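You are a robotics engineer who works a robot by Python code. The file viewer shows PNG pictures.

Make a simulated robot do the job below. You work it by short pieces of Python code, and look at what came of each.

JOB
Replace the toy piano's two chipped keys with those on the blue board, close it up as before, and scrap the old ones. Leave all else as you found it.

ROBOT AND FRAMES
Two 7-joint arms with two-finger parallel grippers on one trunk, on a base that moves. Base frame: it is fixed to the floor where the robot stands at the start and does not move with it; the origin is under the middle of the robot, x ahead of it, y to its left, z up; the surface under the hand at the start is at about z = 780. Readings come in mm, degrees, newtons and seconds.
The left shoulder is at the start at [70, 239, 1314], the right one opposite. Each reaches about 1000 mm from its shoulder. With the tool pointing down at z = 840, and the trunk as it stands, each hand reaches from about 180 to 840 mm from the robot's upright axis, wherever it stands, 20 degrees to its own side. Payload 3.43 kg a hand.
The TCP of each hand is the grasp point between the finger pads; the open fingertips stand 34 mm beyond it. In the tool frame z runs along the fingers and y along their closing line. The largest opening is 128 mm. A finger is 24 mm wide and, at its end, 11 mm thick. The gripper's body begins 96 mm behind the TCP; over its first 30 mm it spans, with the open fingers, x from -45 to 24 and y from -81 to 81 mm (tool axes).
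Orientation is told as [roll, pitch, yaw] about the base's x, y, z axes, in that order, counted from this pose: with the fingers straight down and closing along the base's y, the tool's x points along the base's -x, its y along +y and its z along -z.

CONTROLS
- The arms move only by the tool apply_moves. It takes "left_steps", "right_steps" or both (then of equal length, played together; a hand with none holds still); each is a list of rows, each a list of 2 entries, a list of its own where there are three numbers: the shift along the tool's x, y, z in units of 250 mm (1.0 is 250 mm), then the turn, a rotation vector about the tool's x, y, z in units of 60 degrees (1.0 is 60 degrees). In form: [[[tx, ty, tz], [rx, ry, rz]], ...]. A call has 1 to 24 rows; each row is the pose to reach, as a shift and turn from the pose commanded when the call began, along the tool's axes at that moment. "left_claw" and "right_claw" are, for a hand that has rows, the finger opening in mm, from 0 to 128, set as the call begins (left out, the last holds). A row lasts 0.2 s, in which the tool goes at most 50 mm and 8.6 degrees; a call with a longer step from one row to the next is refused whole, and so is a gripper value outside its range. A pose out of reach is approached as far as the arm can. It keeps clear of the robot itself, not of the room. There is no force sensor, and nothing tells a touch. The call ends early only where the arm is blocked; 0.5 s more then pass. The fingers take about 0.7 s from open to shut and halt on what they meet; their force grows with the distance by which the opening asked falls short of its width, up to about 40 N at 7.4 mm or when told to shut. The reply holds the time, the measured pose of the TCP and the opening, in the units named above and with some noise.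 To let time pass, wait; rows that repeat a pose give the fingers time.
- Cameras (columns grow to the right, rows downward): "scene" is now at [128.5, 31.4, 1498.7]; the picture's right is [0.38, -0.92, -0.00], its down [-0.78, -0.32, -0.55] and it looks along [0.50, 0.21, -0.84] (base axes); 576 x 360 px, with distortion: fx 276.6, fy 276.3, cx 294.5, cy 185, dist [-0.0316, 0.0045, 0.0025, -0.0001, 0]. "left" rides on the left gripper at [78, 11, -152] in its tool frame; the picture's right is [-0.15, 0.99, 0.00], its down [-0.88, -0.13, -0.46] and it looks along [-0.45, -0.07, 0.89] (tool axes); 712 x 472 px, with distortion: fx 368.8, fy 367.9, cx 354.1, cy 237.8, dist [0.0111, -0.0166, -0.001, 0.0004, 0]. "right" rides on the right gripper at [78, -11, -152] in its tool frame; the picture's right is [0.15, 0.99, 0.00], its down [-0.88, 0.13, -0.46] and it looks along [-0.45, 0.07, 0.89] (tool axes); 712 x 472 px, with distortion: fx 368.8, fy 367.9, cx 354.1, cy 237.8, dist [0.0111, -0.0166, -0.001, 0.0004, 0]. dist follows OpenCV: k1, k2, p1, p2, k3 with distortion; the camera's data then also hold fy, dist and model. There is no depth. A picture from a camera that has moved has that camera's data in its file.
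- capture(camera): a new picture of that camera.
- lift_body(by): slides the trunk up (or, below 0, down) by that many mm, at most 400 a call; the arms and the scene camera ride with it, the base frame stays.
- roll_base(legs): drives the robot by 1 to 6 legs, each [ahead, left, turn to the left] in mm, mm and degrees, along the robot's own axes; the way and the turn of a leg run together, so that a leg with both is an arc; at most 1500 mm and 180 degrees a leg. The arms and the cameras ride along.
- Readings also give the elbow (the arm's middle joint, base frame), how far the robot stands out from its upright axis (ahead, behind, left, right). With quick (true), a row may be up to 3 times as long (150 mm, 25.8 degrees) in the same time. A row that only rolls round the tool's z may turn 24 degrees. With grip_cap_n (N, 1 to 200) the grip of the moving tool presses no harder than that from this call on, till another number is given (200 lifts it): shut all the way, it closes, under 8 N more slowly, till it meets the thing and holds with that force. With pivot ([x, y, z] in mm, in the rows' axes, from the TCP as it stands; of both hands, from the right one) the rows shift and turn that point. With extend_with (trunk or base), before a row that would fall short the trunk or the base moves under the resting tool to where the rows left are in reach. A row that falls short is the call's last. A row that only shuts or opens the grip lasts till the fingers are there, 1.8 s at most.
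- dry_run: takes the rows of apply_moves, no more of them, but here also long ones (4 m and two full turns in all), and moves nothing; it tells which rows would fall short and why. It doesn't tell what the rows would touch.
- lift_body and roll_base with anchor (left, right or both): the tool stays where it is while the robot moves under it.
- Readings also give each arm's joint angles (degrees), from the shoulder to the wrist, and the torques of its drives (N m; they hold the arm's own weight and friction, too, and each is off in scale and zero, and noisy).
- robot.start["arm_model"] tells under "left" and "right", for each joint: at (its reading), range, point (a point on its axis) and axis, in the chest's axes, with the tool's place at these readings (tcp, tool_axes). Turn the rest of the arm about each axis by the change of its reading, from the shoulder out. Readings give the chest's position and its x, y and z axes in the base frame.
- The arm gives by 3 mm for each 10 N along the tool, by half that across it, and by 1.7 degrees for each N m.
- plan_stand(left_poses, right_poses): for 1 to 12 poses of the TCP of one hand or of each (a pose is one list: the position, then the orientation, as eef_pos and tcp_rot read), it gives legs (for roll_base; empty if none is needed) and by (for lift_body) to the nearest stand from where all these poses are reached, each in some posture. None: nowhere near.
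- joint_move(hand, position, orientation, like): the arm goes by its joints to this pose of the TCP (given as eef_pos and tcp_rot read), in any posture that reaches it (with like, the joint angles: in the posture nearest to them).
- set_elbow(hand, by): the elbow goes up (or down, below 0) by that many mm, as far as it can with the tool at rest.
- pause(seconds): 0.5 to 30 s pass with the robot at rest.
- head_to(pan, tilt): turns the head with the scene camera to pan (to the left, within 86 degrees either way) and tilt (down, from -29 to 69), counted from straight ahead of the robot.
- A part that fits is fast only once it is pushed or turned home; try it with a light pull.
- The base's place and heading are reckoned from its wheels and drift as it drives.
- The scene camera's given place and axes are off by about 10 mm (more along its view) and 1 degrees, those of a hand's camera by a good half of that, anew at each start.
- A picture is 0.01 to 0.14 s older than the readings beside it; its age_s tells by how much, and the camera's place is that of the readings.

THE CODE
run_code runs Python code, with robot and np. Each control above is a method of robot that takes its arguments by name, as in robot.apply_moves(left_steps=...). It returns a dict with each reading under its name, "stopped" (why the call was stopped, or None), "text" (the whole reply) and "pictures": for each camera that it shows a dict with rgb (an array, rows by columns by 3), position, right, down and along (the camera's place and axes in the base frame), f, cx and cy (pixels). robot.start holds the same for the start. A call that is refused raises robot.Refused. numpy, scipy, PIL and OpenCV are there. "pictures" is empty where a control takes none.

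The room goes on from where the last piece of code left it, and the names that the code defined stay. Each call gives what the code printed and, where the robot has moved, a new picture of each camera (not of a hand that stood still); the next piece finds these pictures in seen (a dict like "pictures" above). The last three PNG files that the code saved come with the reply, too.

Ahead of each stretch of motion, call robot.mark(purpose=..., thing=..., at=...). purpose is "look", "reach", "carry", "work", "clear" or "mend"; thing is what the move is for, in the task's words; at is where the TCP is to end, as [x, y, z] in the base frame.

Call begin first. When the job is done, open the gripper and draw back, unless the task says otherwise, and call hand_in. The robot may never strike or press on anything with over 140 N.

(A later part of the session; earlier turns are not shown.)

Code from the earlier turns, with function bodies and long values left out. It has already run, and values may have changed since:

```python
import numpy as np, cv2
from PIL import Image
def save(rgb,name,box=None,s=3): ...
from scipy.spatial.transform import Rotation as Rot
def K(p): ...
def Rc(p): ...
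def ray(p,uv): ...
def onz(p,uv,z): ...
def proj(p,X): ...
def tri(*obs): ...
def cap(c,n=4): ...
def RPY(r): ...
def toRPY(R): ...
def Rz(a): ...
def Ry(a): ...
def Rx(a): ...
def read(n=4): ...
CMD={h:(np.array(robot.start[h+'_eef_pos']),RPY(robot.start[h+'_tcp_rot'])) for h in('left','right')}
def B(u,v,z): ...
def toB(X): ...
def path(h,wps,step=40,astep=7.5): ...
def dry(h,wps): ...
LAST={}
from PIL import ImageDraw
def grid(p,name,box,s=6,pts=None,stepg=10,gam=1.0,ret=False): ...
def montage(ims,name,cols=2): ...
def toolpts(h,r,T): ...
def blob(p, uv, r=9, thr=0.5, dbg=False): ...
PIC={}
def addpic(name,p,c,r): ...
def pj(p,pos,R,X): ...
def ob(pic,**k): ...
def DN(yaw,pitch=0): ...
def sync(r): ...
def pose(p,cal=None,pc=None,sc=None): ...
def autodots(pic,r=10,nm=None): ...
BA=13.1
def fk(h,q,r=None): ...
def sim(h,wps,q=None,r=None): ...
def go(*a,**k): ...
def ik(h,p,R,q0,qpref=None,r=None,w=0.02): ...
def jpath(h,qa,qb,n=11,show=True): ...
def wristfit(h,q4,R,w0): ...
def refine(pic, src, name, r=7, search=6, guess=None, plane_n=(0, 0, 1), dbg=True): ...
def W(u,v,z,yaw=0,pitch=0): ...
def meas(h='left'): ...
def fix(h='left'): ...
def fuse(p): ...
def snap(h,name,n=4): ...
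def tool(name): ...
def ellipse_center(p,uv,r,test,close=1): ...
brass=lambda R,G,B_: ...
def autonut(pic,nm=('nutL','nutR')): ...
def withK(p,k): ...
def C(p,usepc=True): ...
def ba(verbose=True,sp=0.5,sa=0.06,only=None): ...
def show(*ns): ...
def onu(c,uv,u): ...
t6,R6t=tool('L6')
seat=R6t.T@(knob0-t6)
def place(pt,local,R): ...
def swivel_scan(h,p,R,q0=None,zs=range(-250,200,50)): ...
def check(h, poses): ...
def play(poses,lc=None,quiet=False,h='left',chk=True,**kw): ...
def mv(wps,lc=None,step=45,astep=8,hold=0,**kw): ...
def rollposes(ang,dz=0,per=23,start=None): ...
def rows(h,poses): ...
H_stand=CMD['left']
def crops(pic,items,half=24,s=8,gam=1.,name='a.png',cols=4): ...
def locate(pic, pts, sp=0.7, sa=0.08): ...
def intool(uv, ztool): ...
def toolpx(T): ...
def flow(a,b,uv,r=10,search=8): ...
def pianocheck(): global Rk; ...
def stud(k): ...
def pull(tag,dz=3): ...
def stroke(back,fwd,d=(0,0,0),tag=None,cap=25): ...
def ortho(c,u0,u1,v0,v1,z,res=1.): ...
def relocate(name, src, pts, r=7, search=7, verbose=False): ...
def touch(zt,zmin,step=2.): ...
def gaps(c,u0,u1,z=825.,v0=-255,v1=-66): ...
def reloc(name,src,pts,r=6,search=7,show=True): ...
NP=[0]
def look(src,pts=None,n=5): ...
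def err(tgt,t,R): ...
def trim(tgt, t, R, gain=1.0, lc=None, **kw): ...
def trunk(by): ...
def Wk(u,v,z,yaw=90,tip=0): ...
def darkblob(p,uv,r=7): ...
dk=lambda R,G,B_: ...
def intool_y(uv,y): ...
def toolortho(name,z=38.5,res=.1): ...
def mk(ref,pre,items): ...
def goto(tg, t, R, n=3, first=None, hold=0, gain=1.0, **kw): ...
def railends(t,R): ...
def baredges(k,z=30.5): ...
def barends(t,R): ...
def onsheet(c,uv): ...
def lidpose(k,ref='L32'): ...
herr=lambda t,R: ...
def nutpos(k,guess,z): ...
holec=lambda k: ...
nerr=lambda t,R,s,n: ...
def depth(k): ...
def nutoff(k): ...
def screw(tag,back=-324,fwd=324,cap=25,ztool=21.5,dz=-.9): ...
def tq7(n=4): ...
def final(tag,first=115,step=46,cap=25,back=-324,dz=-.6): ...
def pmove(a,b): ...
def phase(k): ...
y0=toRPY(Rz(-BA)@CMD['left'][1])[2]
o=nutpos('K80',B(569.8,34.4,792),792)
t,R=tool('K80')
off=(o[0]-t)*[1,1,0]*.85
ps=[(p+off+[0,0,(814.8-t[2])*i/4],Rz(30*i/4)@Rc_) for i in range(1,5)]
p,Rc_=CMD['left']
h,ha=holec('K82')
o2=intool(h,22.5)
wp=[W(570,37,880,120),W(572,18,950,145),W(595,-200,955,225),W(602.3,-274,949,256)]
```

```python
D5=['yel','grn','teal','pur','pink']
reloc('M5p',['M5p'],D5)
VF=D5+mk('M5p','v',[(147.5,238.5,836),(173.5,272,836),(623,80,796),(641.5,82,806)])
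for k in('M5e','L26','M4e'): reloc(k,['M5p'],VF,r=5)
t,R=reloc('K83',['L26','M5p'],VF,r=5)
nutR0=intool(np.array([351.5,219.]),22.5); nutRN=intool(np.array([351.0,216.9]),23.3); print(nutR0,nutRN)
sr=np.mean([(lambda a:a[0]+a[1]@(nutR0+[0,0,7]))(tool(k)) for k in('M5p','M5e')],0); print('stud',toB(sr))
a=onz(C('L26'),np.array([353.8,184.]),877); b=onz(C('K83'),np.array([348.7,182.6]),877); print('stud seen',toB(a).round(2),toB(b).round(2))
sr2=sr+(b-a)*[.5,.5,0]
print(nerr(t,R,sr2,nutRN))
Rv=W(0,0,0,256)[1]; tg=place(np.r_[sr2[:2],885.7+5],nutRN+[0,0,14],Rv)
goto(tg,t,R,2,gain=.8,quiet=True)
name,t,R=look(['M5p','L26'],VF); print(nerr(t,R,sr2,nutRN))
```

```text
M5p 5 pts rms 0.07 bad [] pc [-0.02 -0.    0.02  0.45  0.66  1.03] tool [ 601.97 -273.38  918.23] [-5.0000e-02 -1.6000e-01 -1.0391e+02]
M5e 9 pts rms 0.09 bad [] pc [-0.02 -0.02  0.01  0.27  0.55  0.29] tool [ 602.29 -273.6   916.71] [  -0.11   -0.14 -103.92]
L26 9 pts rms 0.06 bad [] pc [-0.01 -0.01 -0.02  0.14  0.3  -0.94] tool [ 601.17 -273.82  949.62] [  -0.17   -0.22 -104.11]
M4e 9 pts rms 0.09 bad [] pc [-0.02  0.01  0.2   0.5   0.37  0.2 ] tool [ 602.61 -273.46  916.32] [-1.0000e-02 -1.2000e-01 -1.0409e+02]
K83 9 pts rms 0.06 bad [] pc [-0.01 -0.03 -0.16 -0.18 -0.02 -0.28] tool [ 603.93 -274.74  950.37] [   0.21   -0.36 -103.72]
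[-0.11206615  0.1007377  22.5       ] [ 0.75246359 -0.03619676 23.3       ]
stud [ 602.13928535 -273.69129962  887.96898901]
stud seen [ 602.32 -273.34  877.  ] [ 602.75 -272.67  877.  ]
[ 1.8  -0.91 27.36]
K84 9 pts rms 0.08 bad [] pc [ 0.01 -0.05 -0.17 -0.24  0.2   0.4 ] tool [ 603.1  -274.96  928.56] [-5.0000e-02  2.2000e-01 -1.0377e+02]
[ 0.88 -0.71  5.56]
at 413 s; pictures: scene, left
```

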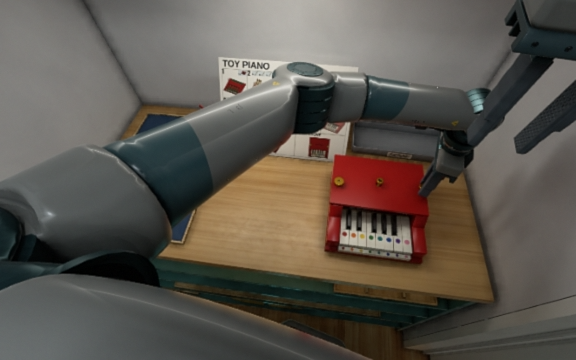

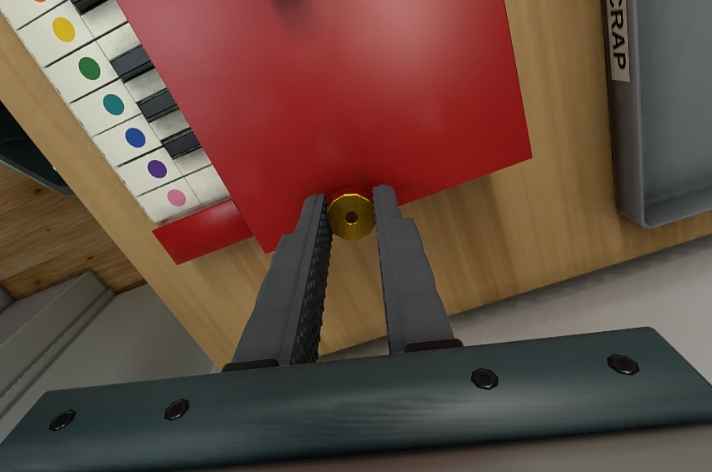

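```python
p,Rc_=CMD['left']
play([(p+B(-.75,.6,-3),Rc_)],quiet=True,chk=False)
name,t,R=look(['M5p','L26'],VF); e=nerr(t,R,sr2,nutRN); print(e)
if np.linalg.norm(e[:2])<.85:
    T0=np.array(LAST['left_joint torques'])
    p,Rc_=CMD['left']; d=B(-e[0]*.5,-e[1]*.5,0)
    play([(p+d+[0,0,-3.5],Rc_),(p+d+[0,0,-(e[2]+5.2)],Rc_)],chk=False)
    name,t,R=look(['M5p','M5e'],VF); print(nerr(t,R,sr2,nutRN),(np.array(LAST['left_joint torques'])-T0).round(1))
    print([flow('K83',name,np.array(uv,float),7,3)[0] for uv in((350,195),(351,237))])
    montage([grid(PIC[k],None,(326,195,376,245),9,None,10,.5,True) for k in('M4e','M5e','M5p','K84',name)],'a.png',3)
```

```text
K85 9 pts rms 0.08 bad [] pc [ 0.01 -0.05 -0.24 -0.47 -0.13  0.58] tool [ 601.64 -274.37  926.28] [-4.0000e-02  1.5000e-01 -1.0375e+02]
[-0.57 -0.17  3.28]
t 414.4 B [ 600.6 -274.4  916.7] rpy [0.0, 0.1, -90.9] err [ 0.2 -1.6  1.5] [-0.3 -0.2  0.3] gap 24.2 q [73.2, -6.9, -91.9, 62.6, -105.2, 82.6, 159.9] elb [ 530.   55. 1210.] tq [29.28, -6.0, 10.34, 5.97, 0.42, -0.03, 0.52]
K86 9 pts rms 0.08 bad [] pc [ 0.   -0.03 -0.25  0.58 -0.33  0.91] tool [ 601.8  -274.45  917.96] [  -0.      0.12 -103.76]
[-0.39 -0.28 -5.04] [ 0.   0.8 -0.1  0.7  0.2 -0.  -0.1]
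[array([0., 0.]), array([-0.25,  0.  ])]
at 414 s; pictures: scene, left, a.png
```

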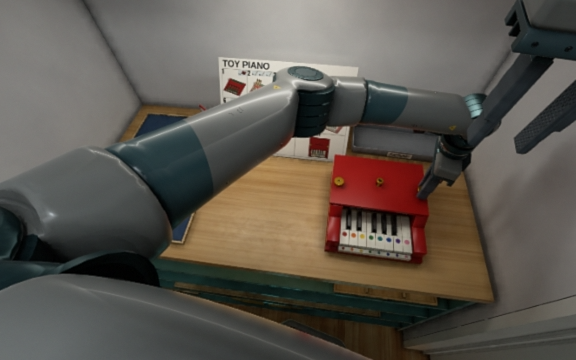

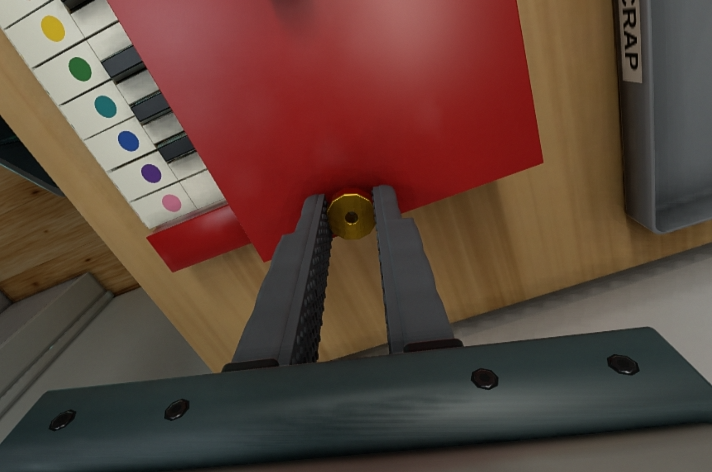

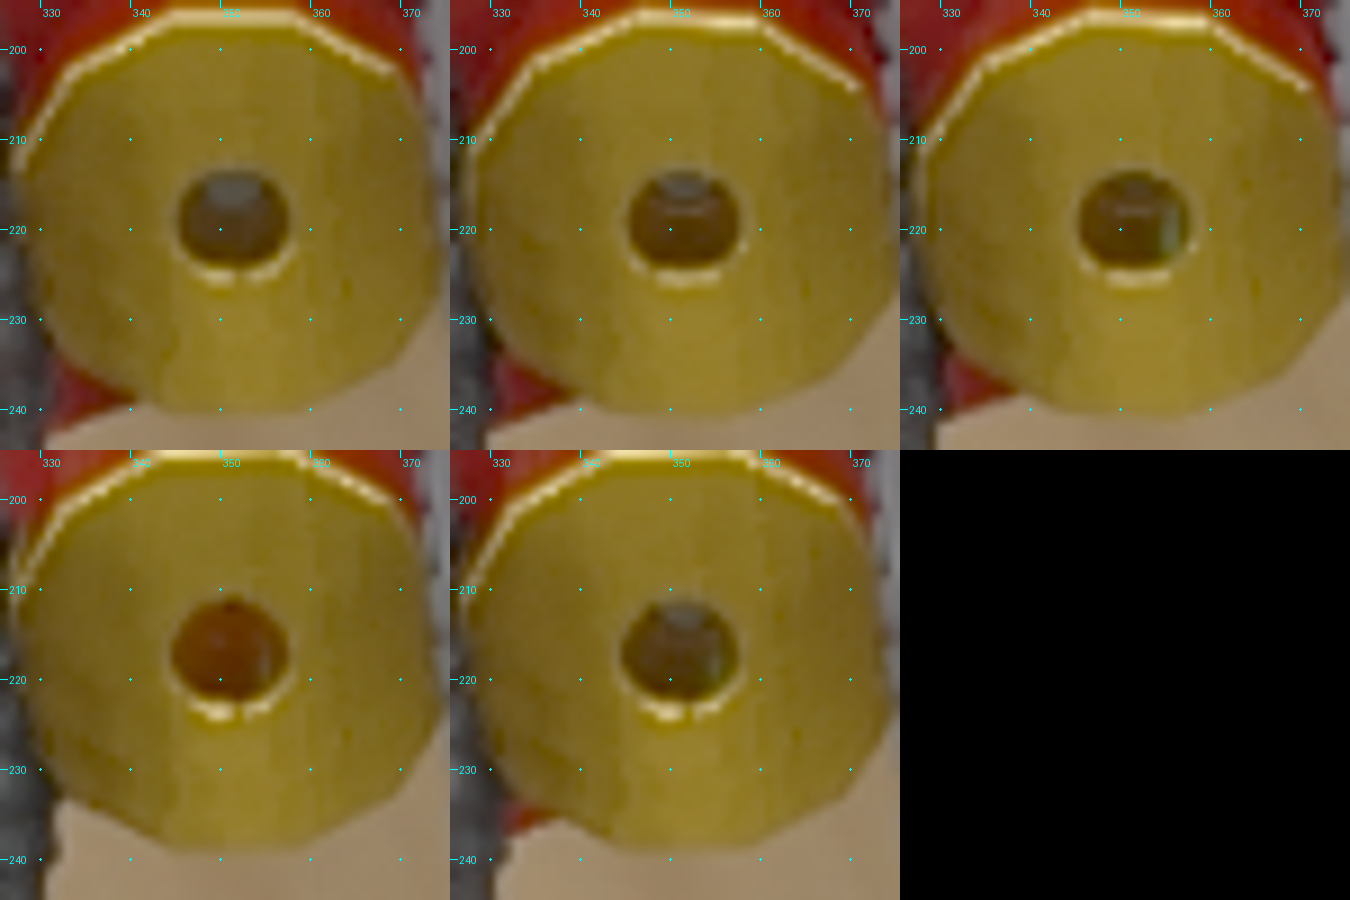

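```python
robot.mark(purpose="work",thing="right lid nut",at=[float(x) for x in B(602.5,-274.1,911.5)])
p,Rc_=CMD['left']
play([(p+B(.3,0,-3.8),Rc_)],chk=False)
name,t,R=look(['M5e','M5p'],VF); print((np.array(LAST['left_joint torques'])-T0).round(1))
snap('right','Rn3',3)
play(rollposes(324))
snap('left','U1e',4)
def depth2(k):
    im=PIC[k]['rgb'].astype(np.float32); big=cv2.resize(im[200:240,331:371],None,fx=8,fy=8,interpolation=cv2.INTER_CUBIC)
    h,_=nutoff(k); cx=int((h[0]-331+.5)*8); cy=int((h[1]-200+.5)*8)
    pb=big[:,cx-10:cx+11,2].mean(1); pr=(big[...,0]-big[...,2])[:,cx-10:cx+11].mean(1)
    y=cy-40+int(np.argmax(cv2.GaussianBlur(pb[None],(0,0),4)[0][cy-40:cy+8])); top=pb[y]; lo=pb[y:y+70].min(); i=y
    while pb[i]>(top+lo)/2: i+=1
    j=i+8; ref=np.median(pr[i+75:i+110]); l2=pr[i:i+30].mean()
    while pr[j]<(ref+l2)/2: j+=1
    return (j-i)/8
print({k:depth2(k) for k in('L25','M2o','M3o','M4o','M5o','U1e')})
montage([grid(PIC[k],None,(331,200,371,240),10,None,10,.5,True) for k in('L25','M2o','M3o','M4o','M5o','U1e')],'a.png',3)
```

```text
t 415.1 B [ 601.7 -274.7  916.7] rpy [0.0, 0.2, -90.9] err [ 0.9 -1.9  5.3] [-0.2 -0.2  0.3] gap 24.2 q [73.1, -7.2, -91.9, 61.8, -105.2, 82.4, 159.4] elb [ 532.   50. 1209.] tq [26.15, -6.4, 8.43, 4.7, 0.19, -0.2, 0.66]
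K87 9 pts rms 0.11 bad [] pc [-0.   -0.05 -0.23 -0.05 -0.16 -0.39] tool [ 602.19 -274.77  916.56] [  -0.      0.21 -103.74]
[-3.1  0.4 -2.  -0.6 -0.  -0.2  0. ]
t 418.7 B [ 601.7 -274.7  914.4] rpy [0.0, 0.0, -54.9] err [ 0.9 -1.9  3. ] [-0.4 -0.2  0.3] gap 24.2 q [79.6, -7.9, -103.9, 62.0, -93.6, 74.1, -163.2] elb [ 537.   45. 1246.] tq [27.91, -4.11, 8.2, 4.52, 0.29, 0.13, 0.64]
{'L25': 3.75, 'M2o': 4.625, 'M3o': 5.25, 'M4o': 6.5, 'M5o': 6.875, 'U1e': 6.5}
at 419 s; pictures: scene, left, a.png
```

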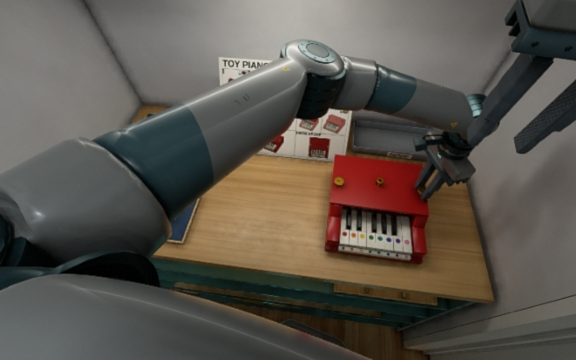

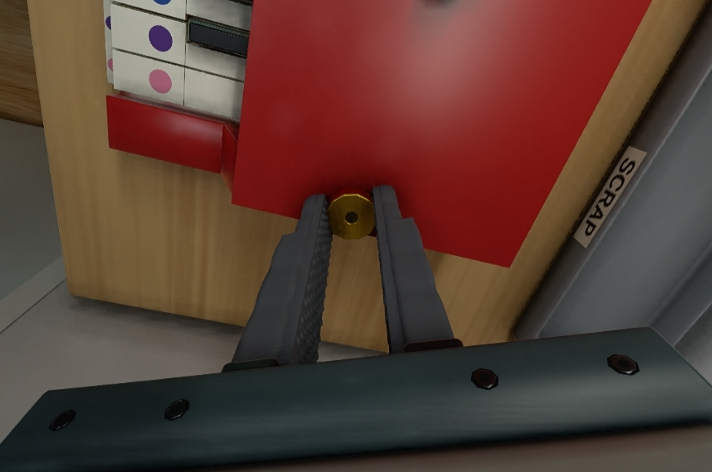

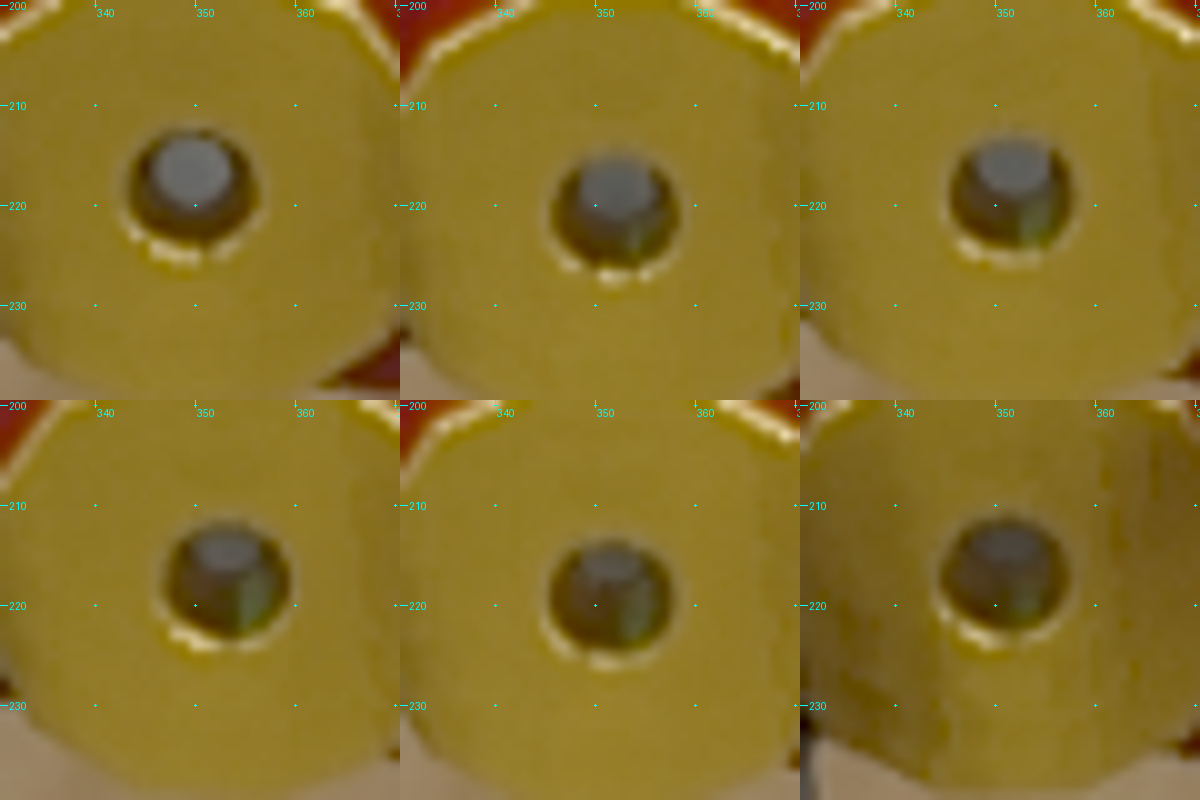

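```python
depth1=depth; depth=depth2
screw('U2',dz=0,ztool=21.5)
if depth2('U2e')>5.3: screw('U3',dz=-.6,ztool=21.5)
if depth2('U3e')>4.7: screw('U4',dz=-.7,ztool=22)
snap('right','Rn4',3); print(pmove('Rn3','Rn4'))
montage([grid(PIC[k],None,(331,200,371,240),10,None,10,.5,True) for k in('U2e','U3e','U4e','M3o','M2o','L25') if k in PIC],'a.png',3)
```

```text
nut in tool [ 0.4   0.04 21.5 ] 5.9
t 428.2 B [ 601.7 -274.   913.5] rpy [0.1, -0.1, -55.4] err [ 0.9 -1.2  2.1] [-0.4 -0.3 -0.2] gap 24.2 q [79.6, -7.7, -104.2, 62.6, -93.8, 73.7, -163.1] elb [ 537.   47. 1244.] tq [32.23, -7.13, 12.07, 5.73, 0.94, 0.25, 0.61]
U2 depth 6.0
nut in tool [ 0.34 -0.25 21.5 ] 5.9
t 437.9 B [ 603.9 -274.1  912.1] rpy [0.1, -0.1, -55.1] err [ 3.1 -1.3  1.3] [-0.4 -0.3  0.1] gap 24.5 q [79.6, -7.9, -104.4, 62.2, -93.6, 73.7, -163.1] elb [ 537.   45. 1244.] tq [30.32, -5.75, 10.93, 4.81, 0.78, 0.25, 0.52]
U3 depth 5.25
nut in tool [-0.85 -0.32 22.  ] 5.9
t 447.0 B [ 601.7 -274.2  911.4] rpy [0.1, -0.1, -55.1] err [ 1.4 -0.8  1.3] [-0.4 -0.3  0.1] gap 24.3 q [79.6, -7.8, -104.5, 62.7, -93.8, 73.5, -162.7] elb [ 535.   48. 1245.] tq [32.48, -8.17, 12.04, 5.72, 1.08, -0.22, 0.7]
U4 depth 5.0
[[0.25, -0.5], [0.5, -0.5], [0.625, -0.625], [0.25, -0.5]]
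at 447 s; pictures: scene, left, a.png
```

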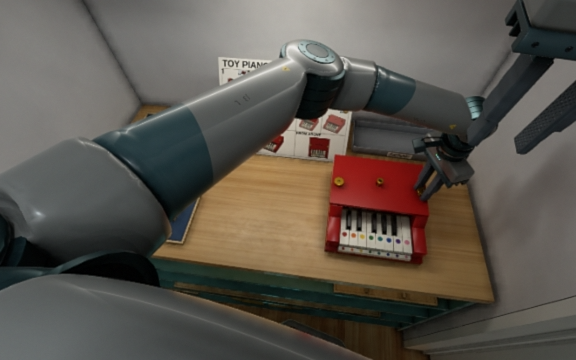

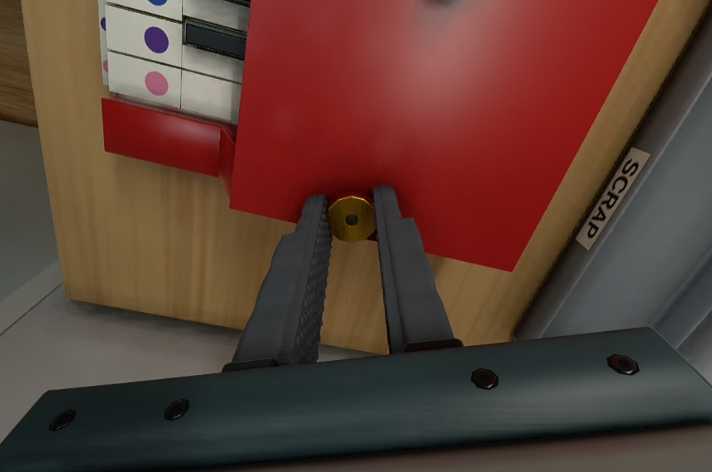

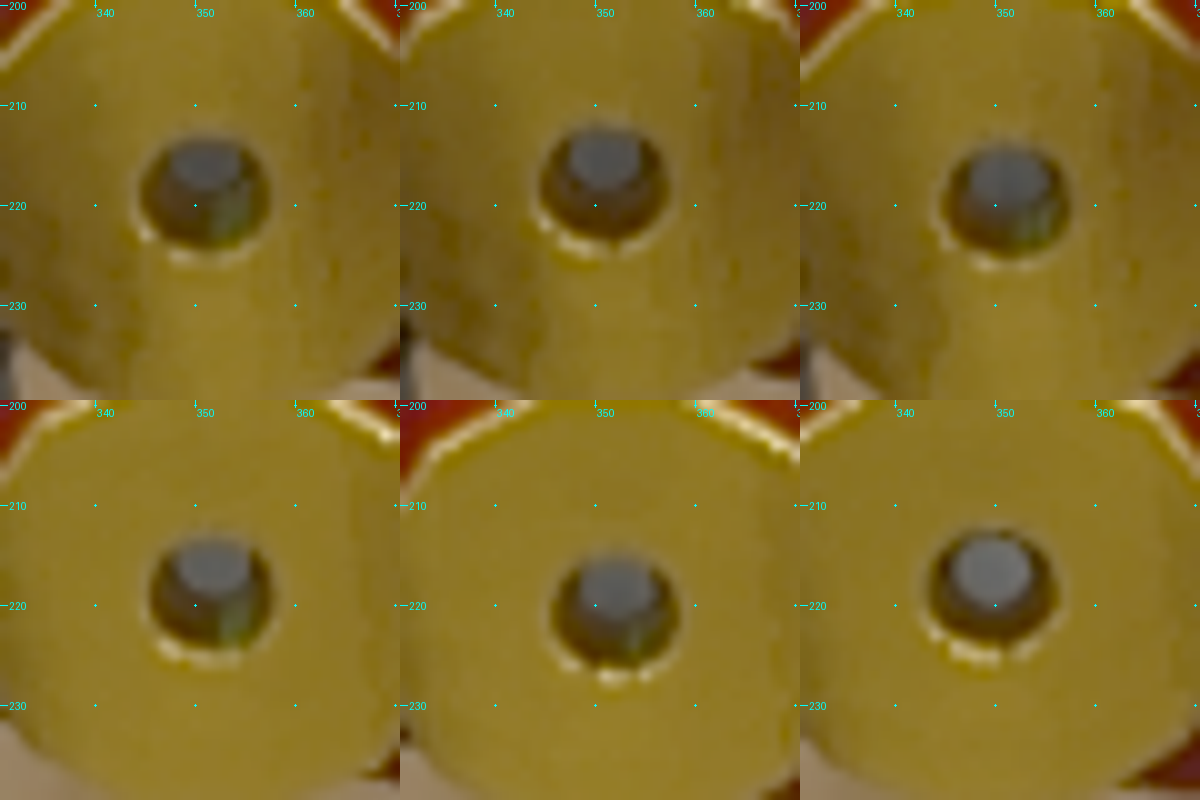

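```python
p,Rc_=CMD['left']
play([(p+[0,0,-.6],Rc_)],lc=36,quiet=True,chk=False)
play(rollposes(-328),quiet=True)
snap('left','U5o',3); h,ha=nutoff('U5o'); o=intool(h,22.); print('nut in tool',o.round(2),LAST['left_joint angles'][6])
p,Rc_=CMD['left']
if .8<np.linalg.norm(o[:2])<4: p=p+Rc_@np.r_[o[:2]*.8,0]
play([(p,Rc_)],lc=0,grip_cap_n=25,quiet=True,chk=False)
tot=0; out=[]
for a in(230,46,22,16,16):
    play(rollposes(a),quiet=True); tot+=a; k='U5_%d'%tot; snap('left',k,3); snap('right','Rn5',3); out.append(k)
    lag=np.degrees(Rot.from_matrix(meas()[1]@CMD['left'][1].T).as_rotvec())[2]; pm=pmove('Rn4','Rn5')
    print(tot,'tq7',tq7(),'lag',round(lag,2),'gap',LAST['left_finger_gap'],'phase',phase(k),pm,'j7',LAST['left_joint angles'][6])
    if np.abs(pm).max()>1.5 or LAST['left_finger_gap']>25.1: break
montage([grid(PIC[k],None,(316,185,386,255),6,None,10,.6,True) for k in out],'a.png',3)
```

```text
nut in tool [ 0.51  0.43 22.  ] 163.5
230 tq7 0.4 lag 0.38 gap 24.1 phase 21.8 [[0.0, 0.0], [-0.125, 0.0], [-0.125, 0.125], [-0.125, 0.0]] j7 -64.6
276 tq7 0.29 lag 0.78 gap 24.1 phase 22.3 [[0.0, 0.125], [-0.125, 0.125], [-0.25, 0.375], [0.125, 0.0]] j7 -110.4
298 tq7 0.27 lag 0.88 gap 24.2 phase 23.5 [[0.0, 0.125], [-0.25, 0.125], [-0.125, 0.25], [0.0, 0.0]] j7 -132.4
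314 tq7 0.2 lag 0.98 gap 24.2 phase 21.9 [[-0.125, 0.0], [-0.375, 0.0], [-0.375, 0.125], [-0.375, 0.0]] j7 -148.3
330 tq7 0.26 lag 1.08 gap 25.0 phase 20.8 [[0.0, 0.125], [-0.125, 0.125], [-0.125, 0.25], [0.0, 0.0]] j7 -164.1
at 459 s; pictures: scene, a.png
```

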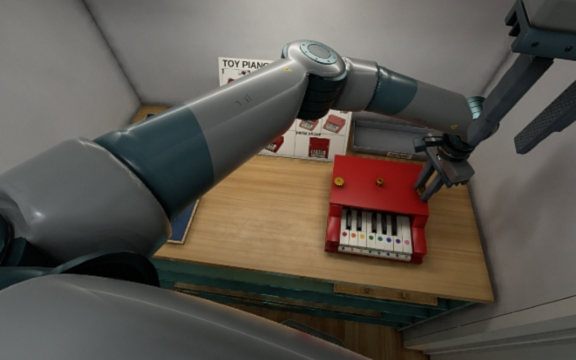

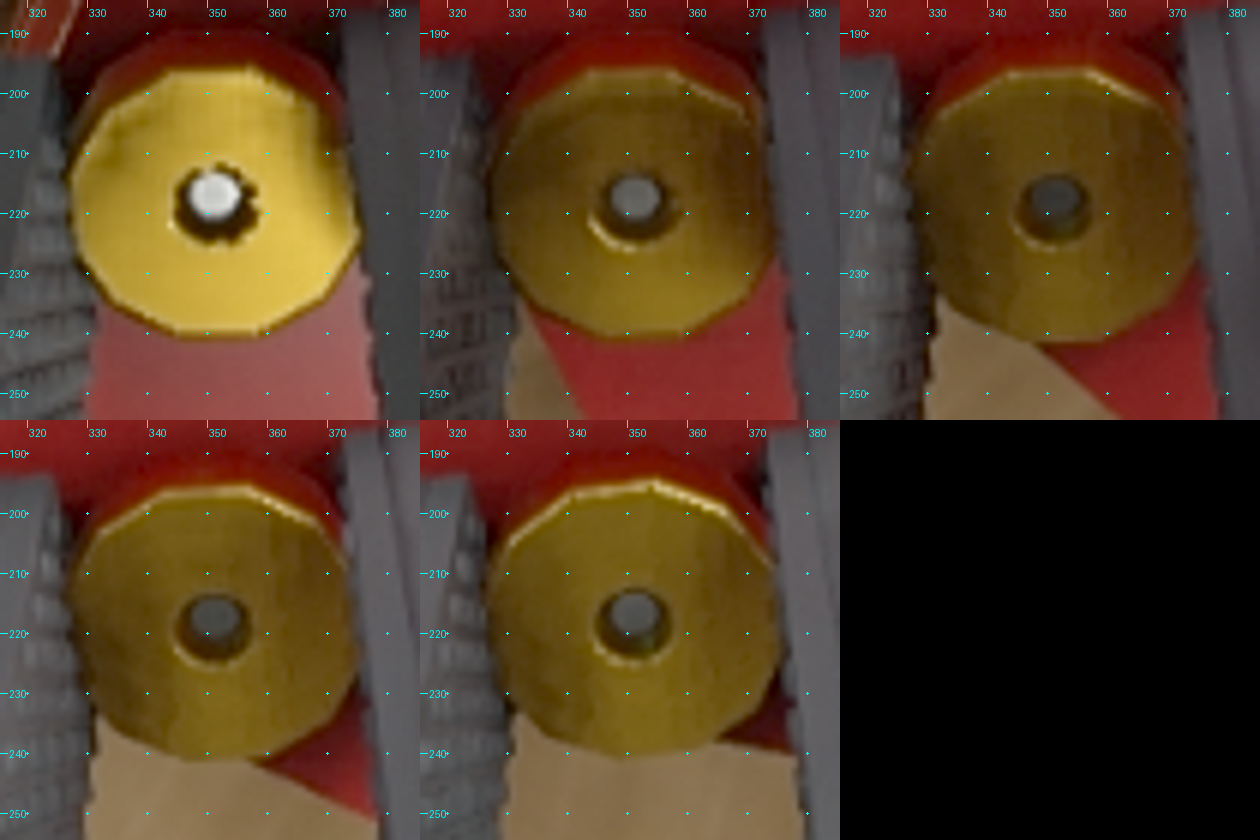

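```python
robot.mark(purpose="clear",thing="right lid nut",at=[float(x) for x in B(602,-274,945)])
play([CMD['left']],lc=40,quiet=True)
snap('left','U5r',3); print(depth2('U5r'),depth2('L25'))
ks=[k for k in PIC if PIC[k]['cam']=='left']; i1=ks.index('L14')
print([(k,toB(tool(k)[0]).round(1).tolist(),toRPY(Rz(-BA)@tool(k)[1]).round(1).tolist(),PIC[k]['gap']) for k in ks[:i1]])
ims=[]
for k in ks[3:i1]:
    im=Image.fromarray(PIC[k]['rgb']).crop((56,0,656,400)); ImageDraw.Draw(im).text((5,5),k,fill=(0,255,255)); ims.append(im)
montage(ims[:12],'a.png',3)
print(seat,toB(H_stand[0]),toRPY(Rz(-BA)@H_stand[1]),toRPY(Rz(-BA)@R6t))
```

```text
3.625 3.75
[('L0', [588.5, 151.1, 1136.7], [-0.1, 0.1, -13.1], 128.2), ('L1', [641.4, 122.3, 1061.7], [0.1, -41.8, 1.8], 128.2), ('L2', [637.1, 232.6, 1061.5], [0.2, -41.9, 1.8], 128.2), ('L3', [670.2, 131.4, 1062.3], [0.1, -42.0, 2.0], 128.2), ('L4', [598.2, -162.5, 1004.9], [0.2, -20.1, -0.3], 112.0), ('L5', [612.7, -159.5, 944.0], [-0.1, -19.9, 0.4], 112.0), ('L6', [612.1, -161.5, 943.4], [-0.1, -19.9, -0.1], 89.5), ('L7', [612.6, -161.2, 979.8], [0.1, -19.8, -0.2], 89.5), ('L8', [758.7, 402.8, 946.8], [0.3, -20.3, -26.2], 89.5), ('L9', [809.8, 452.1, 904.9], [-0.3, -19.8, -35.9], 89.5), ('L10', [852.4, 431.1, 893.8], [-0.2, -19.8, -36.0], 89.5), ('L11', [849.5, 426.5, 878.4], [-0.2, -19.8, -35.9], 89.5), ('L12', [850.0, 424.5, 858.3], [0.3, -20.3, -36.6], 89.5), ('L13', [830.3, 435.7, 918.9], [0.2, -19.7, -36.6], 105.7)]
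[10.77306892  0.179867   52.78163824] [849.45037089 426.07241704 859.47290075] [ -0.07216351 -19.86280131 -36.13827783] [ -0.07216351 -19.86280131  -0.13827783]
at 460 s; pictures: scene, left, a.png
```

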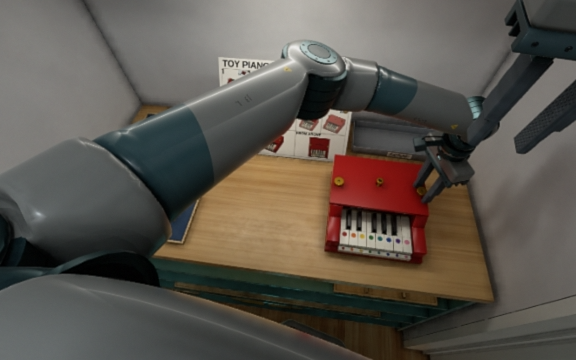

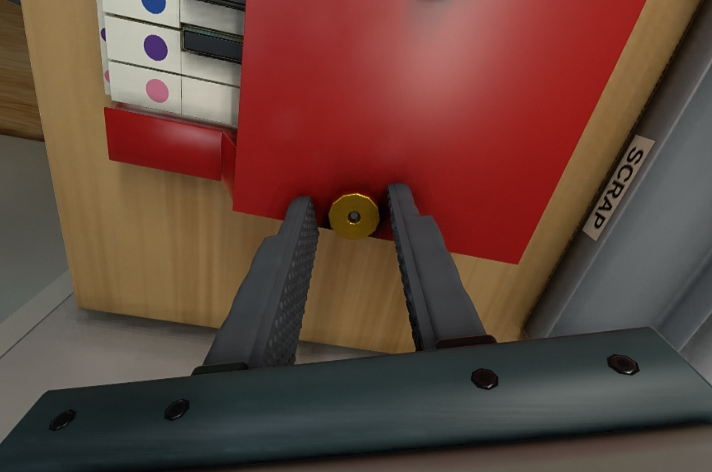

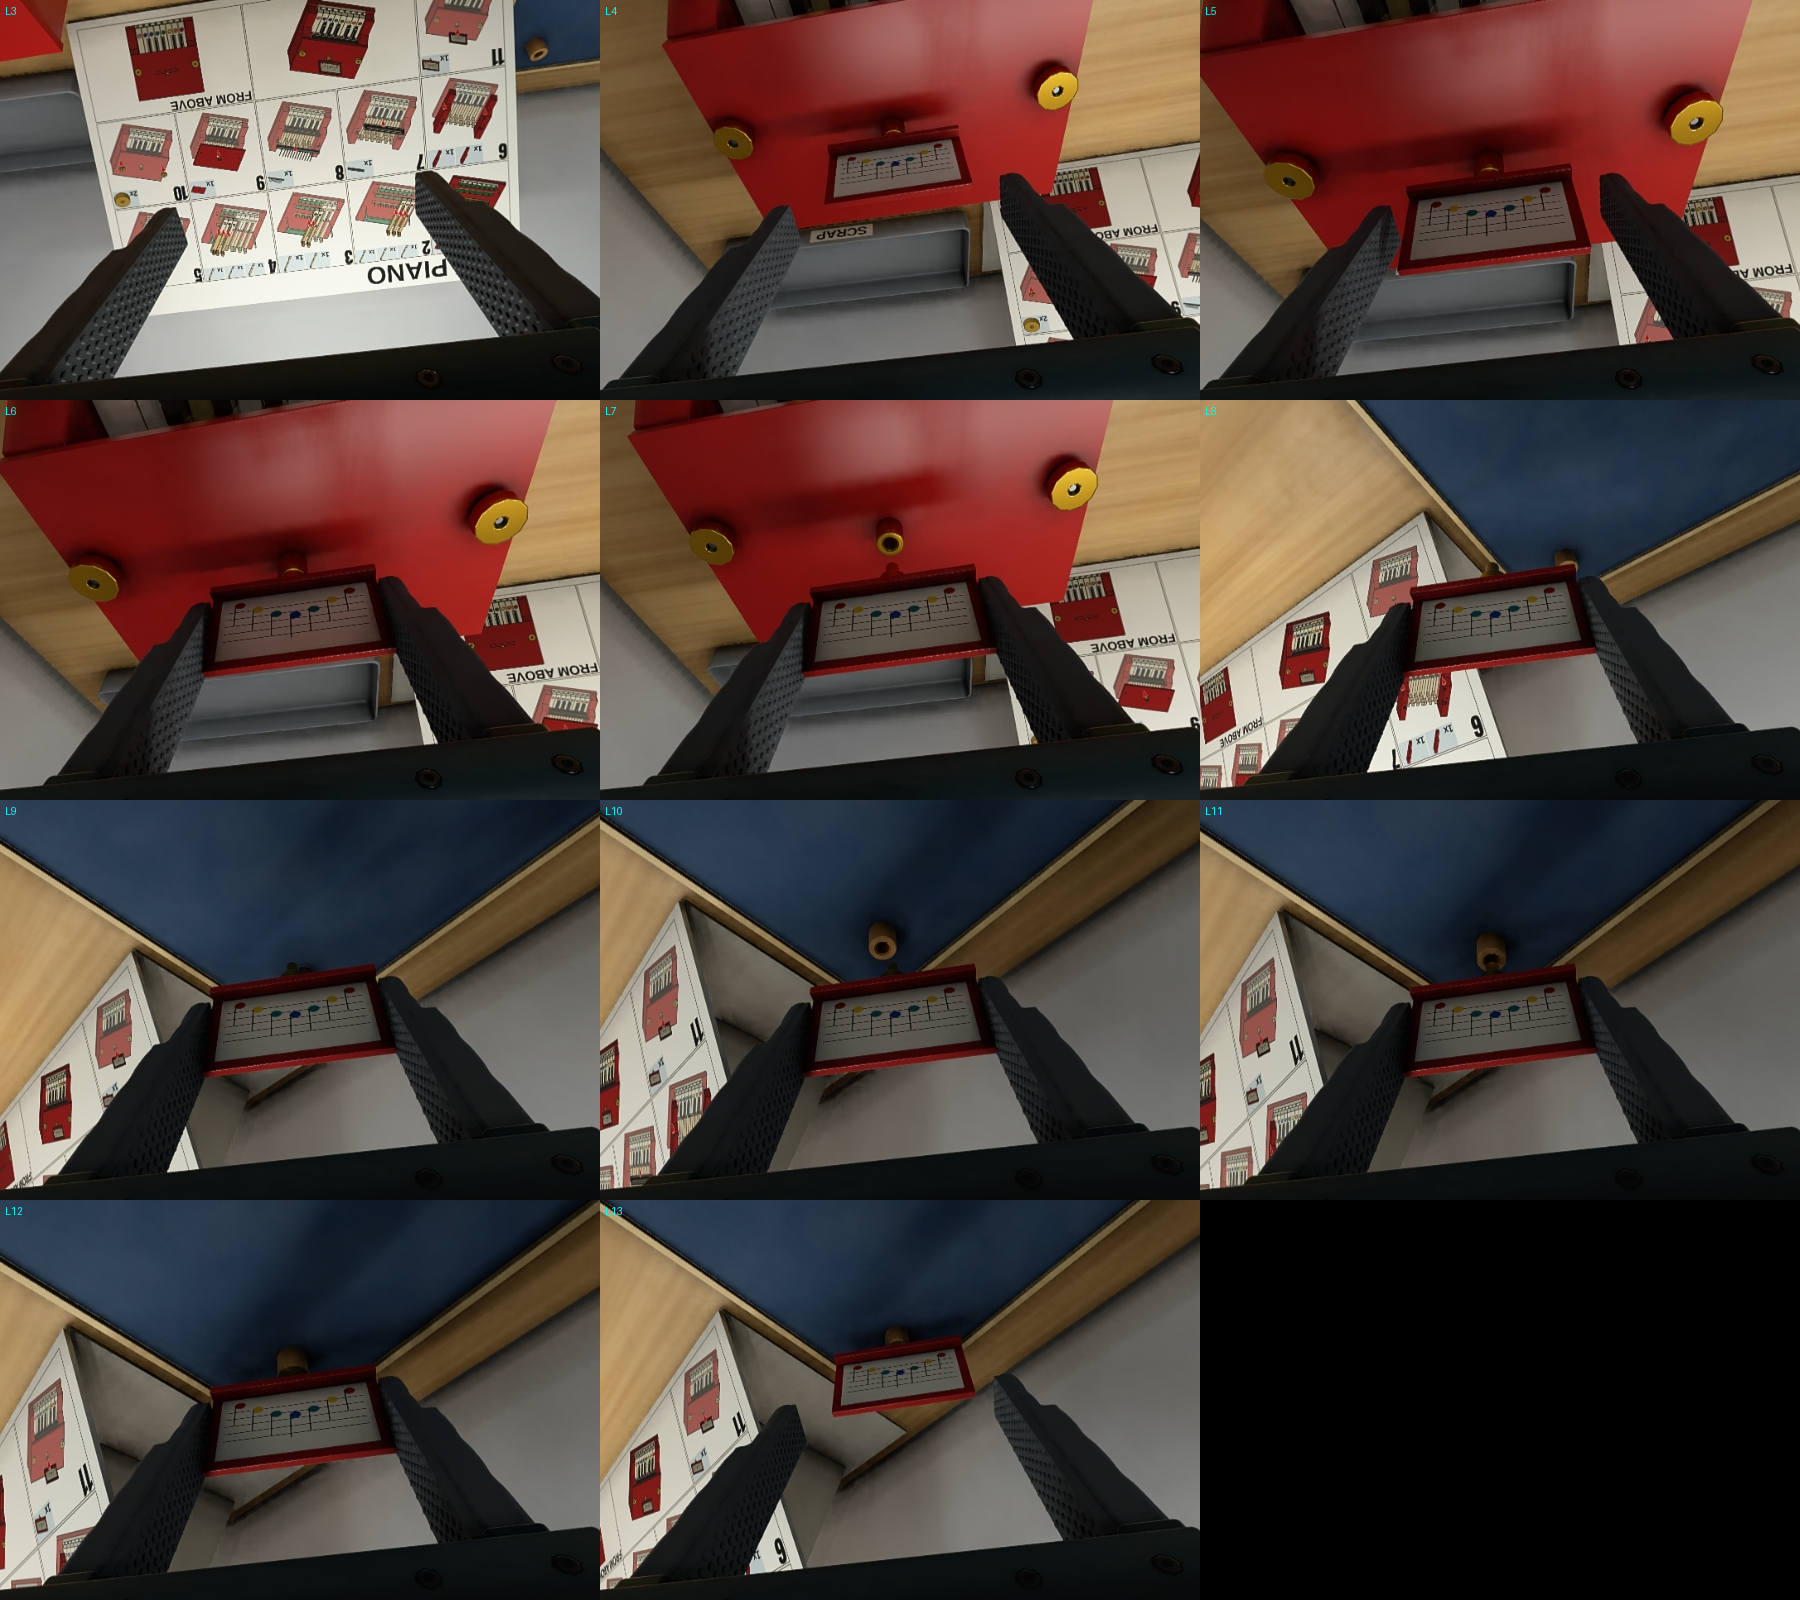

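```python
t12,R12=tool('L12'); t13,R13=tool('L13')
fix(); p0=toB(CMD['left'][0]); y0=toRPY(Rz(-BA)@CMD['left'][1])[2]
wp=[W(p0[0],p0[1],950,y0+8),W(620,-90,980,25),W(650,130,985,135),W(690,330,985,240),W(770,430,965,305,-13),W(830.3,435.7,921,323.6,-19.8)]
sim('left',wp)
ps=path('left',wp,42,19); print(len(ps))
r=robot.dry_run(left_steps=rows('left',ps[:24])); print(r['text'])
```

```text
left elbow v extreme 557.0 worst swivel 558.0 miss 0.0 dist 690.0 q end [ 72.  62. -93.  63. -79.  52. 153.]
24
left hand would fall short: row 21, 22, 23, 24 (row 21: the arm is stretched; short by 21.0 mm and 209.0 degrees; another posture of the arm reaches the last pose; with extend_with the robot looks for a place from which the rows are in reach)
at 460 s; pictures: scene
```

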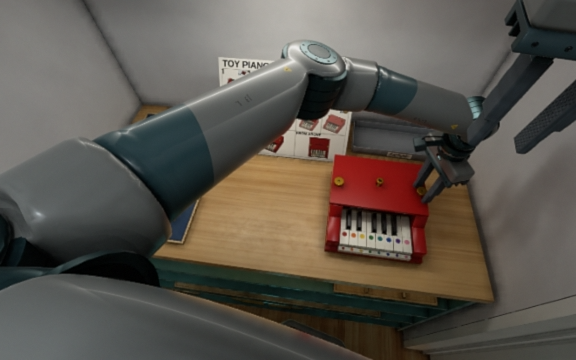

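```python
robot.mark(purpose="reach",thing="music stand",at=[float(x) for x in t12])
ps1=path('left',wp[:4],42,19); print(len(ps1))
play(ps1,lc=108,quick=True)
mv(wp[4:],step=40,astep=8.3,hold=1)
snap('left','K90',5); NP[0]=90
grid(PIC['K90'],'a.png',(0,0,712,400),2,None,20); grid(PIC['L13'],'b.png',(0,0,712,400),2,None,20)
montage([grid(PIC[k],None,(255,120,465,290),4,None,10,.7,True) for k in('L7','L12','L13','K90')],'c.png',2)
```

```text
18
t 465.0 B [691.3 330.8 982.4] rpy [0.1, -0.2, -106.9] err [ 1.3  0.8 -2.6] [-0.2 -0.   0. ] gap 108.1 q [81.9, 65.5, -96.1, 98.7, -95.4, 77.0, 107.0] elb [ 439.  549. 1298.] tq [21.29, 0.85, 11.47, 4.82, 0.3, 0.15, 0.66]
t 468.1 B [832.  435.9 918.6] rpy [-0.2, -19.5, -23.3] err [ 1.7  0.2 -2.4] [-0.1  0.4 -0.1] gap 108.1 q [70.9, 62.1, -90.6, 63.8, -81.1, 52.3, 153.8] elb [ 449.  531. 1258.] tq [23.5, 4.95, 10.24, 3.72, 0.44, -0.25, 0.66]
at 468 s; pictures: scene, left, a.png, b.png, c.png
```

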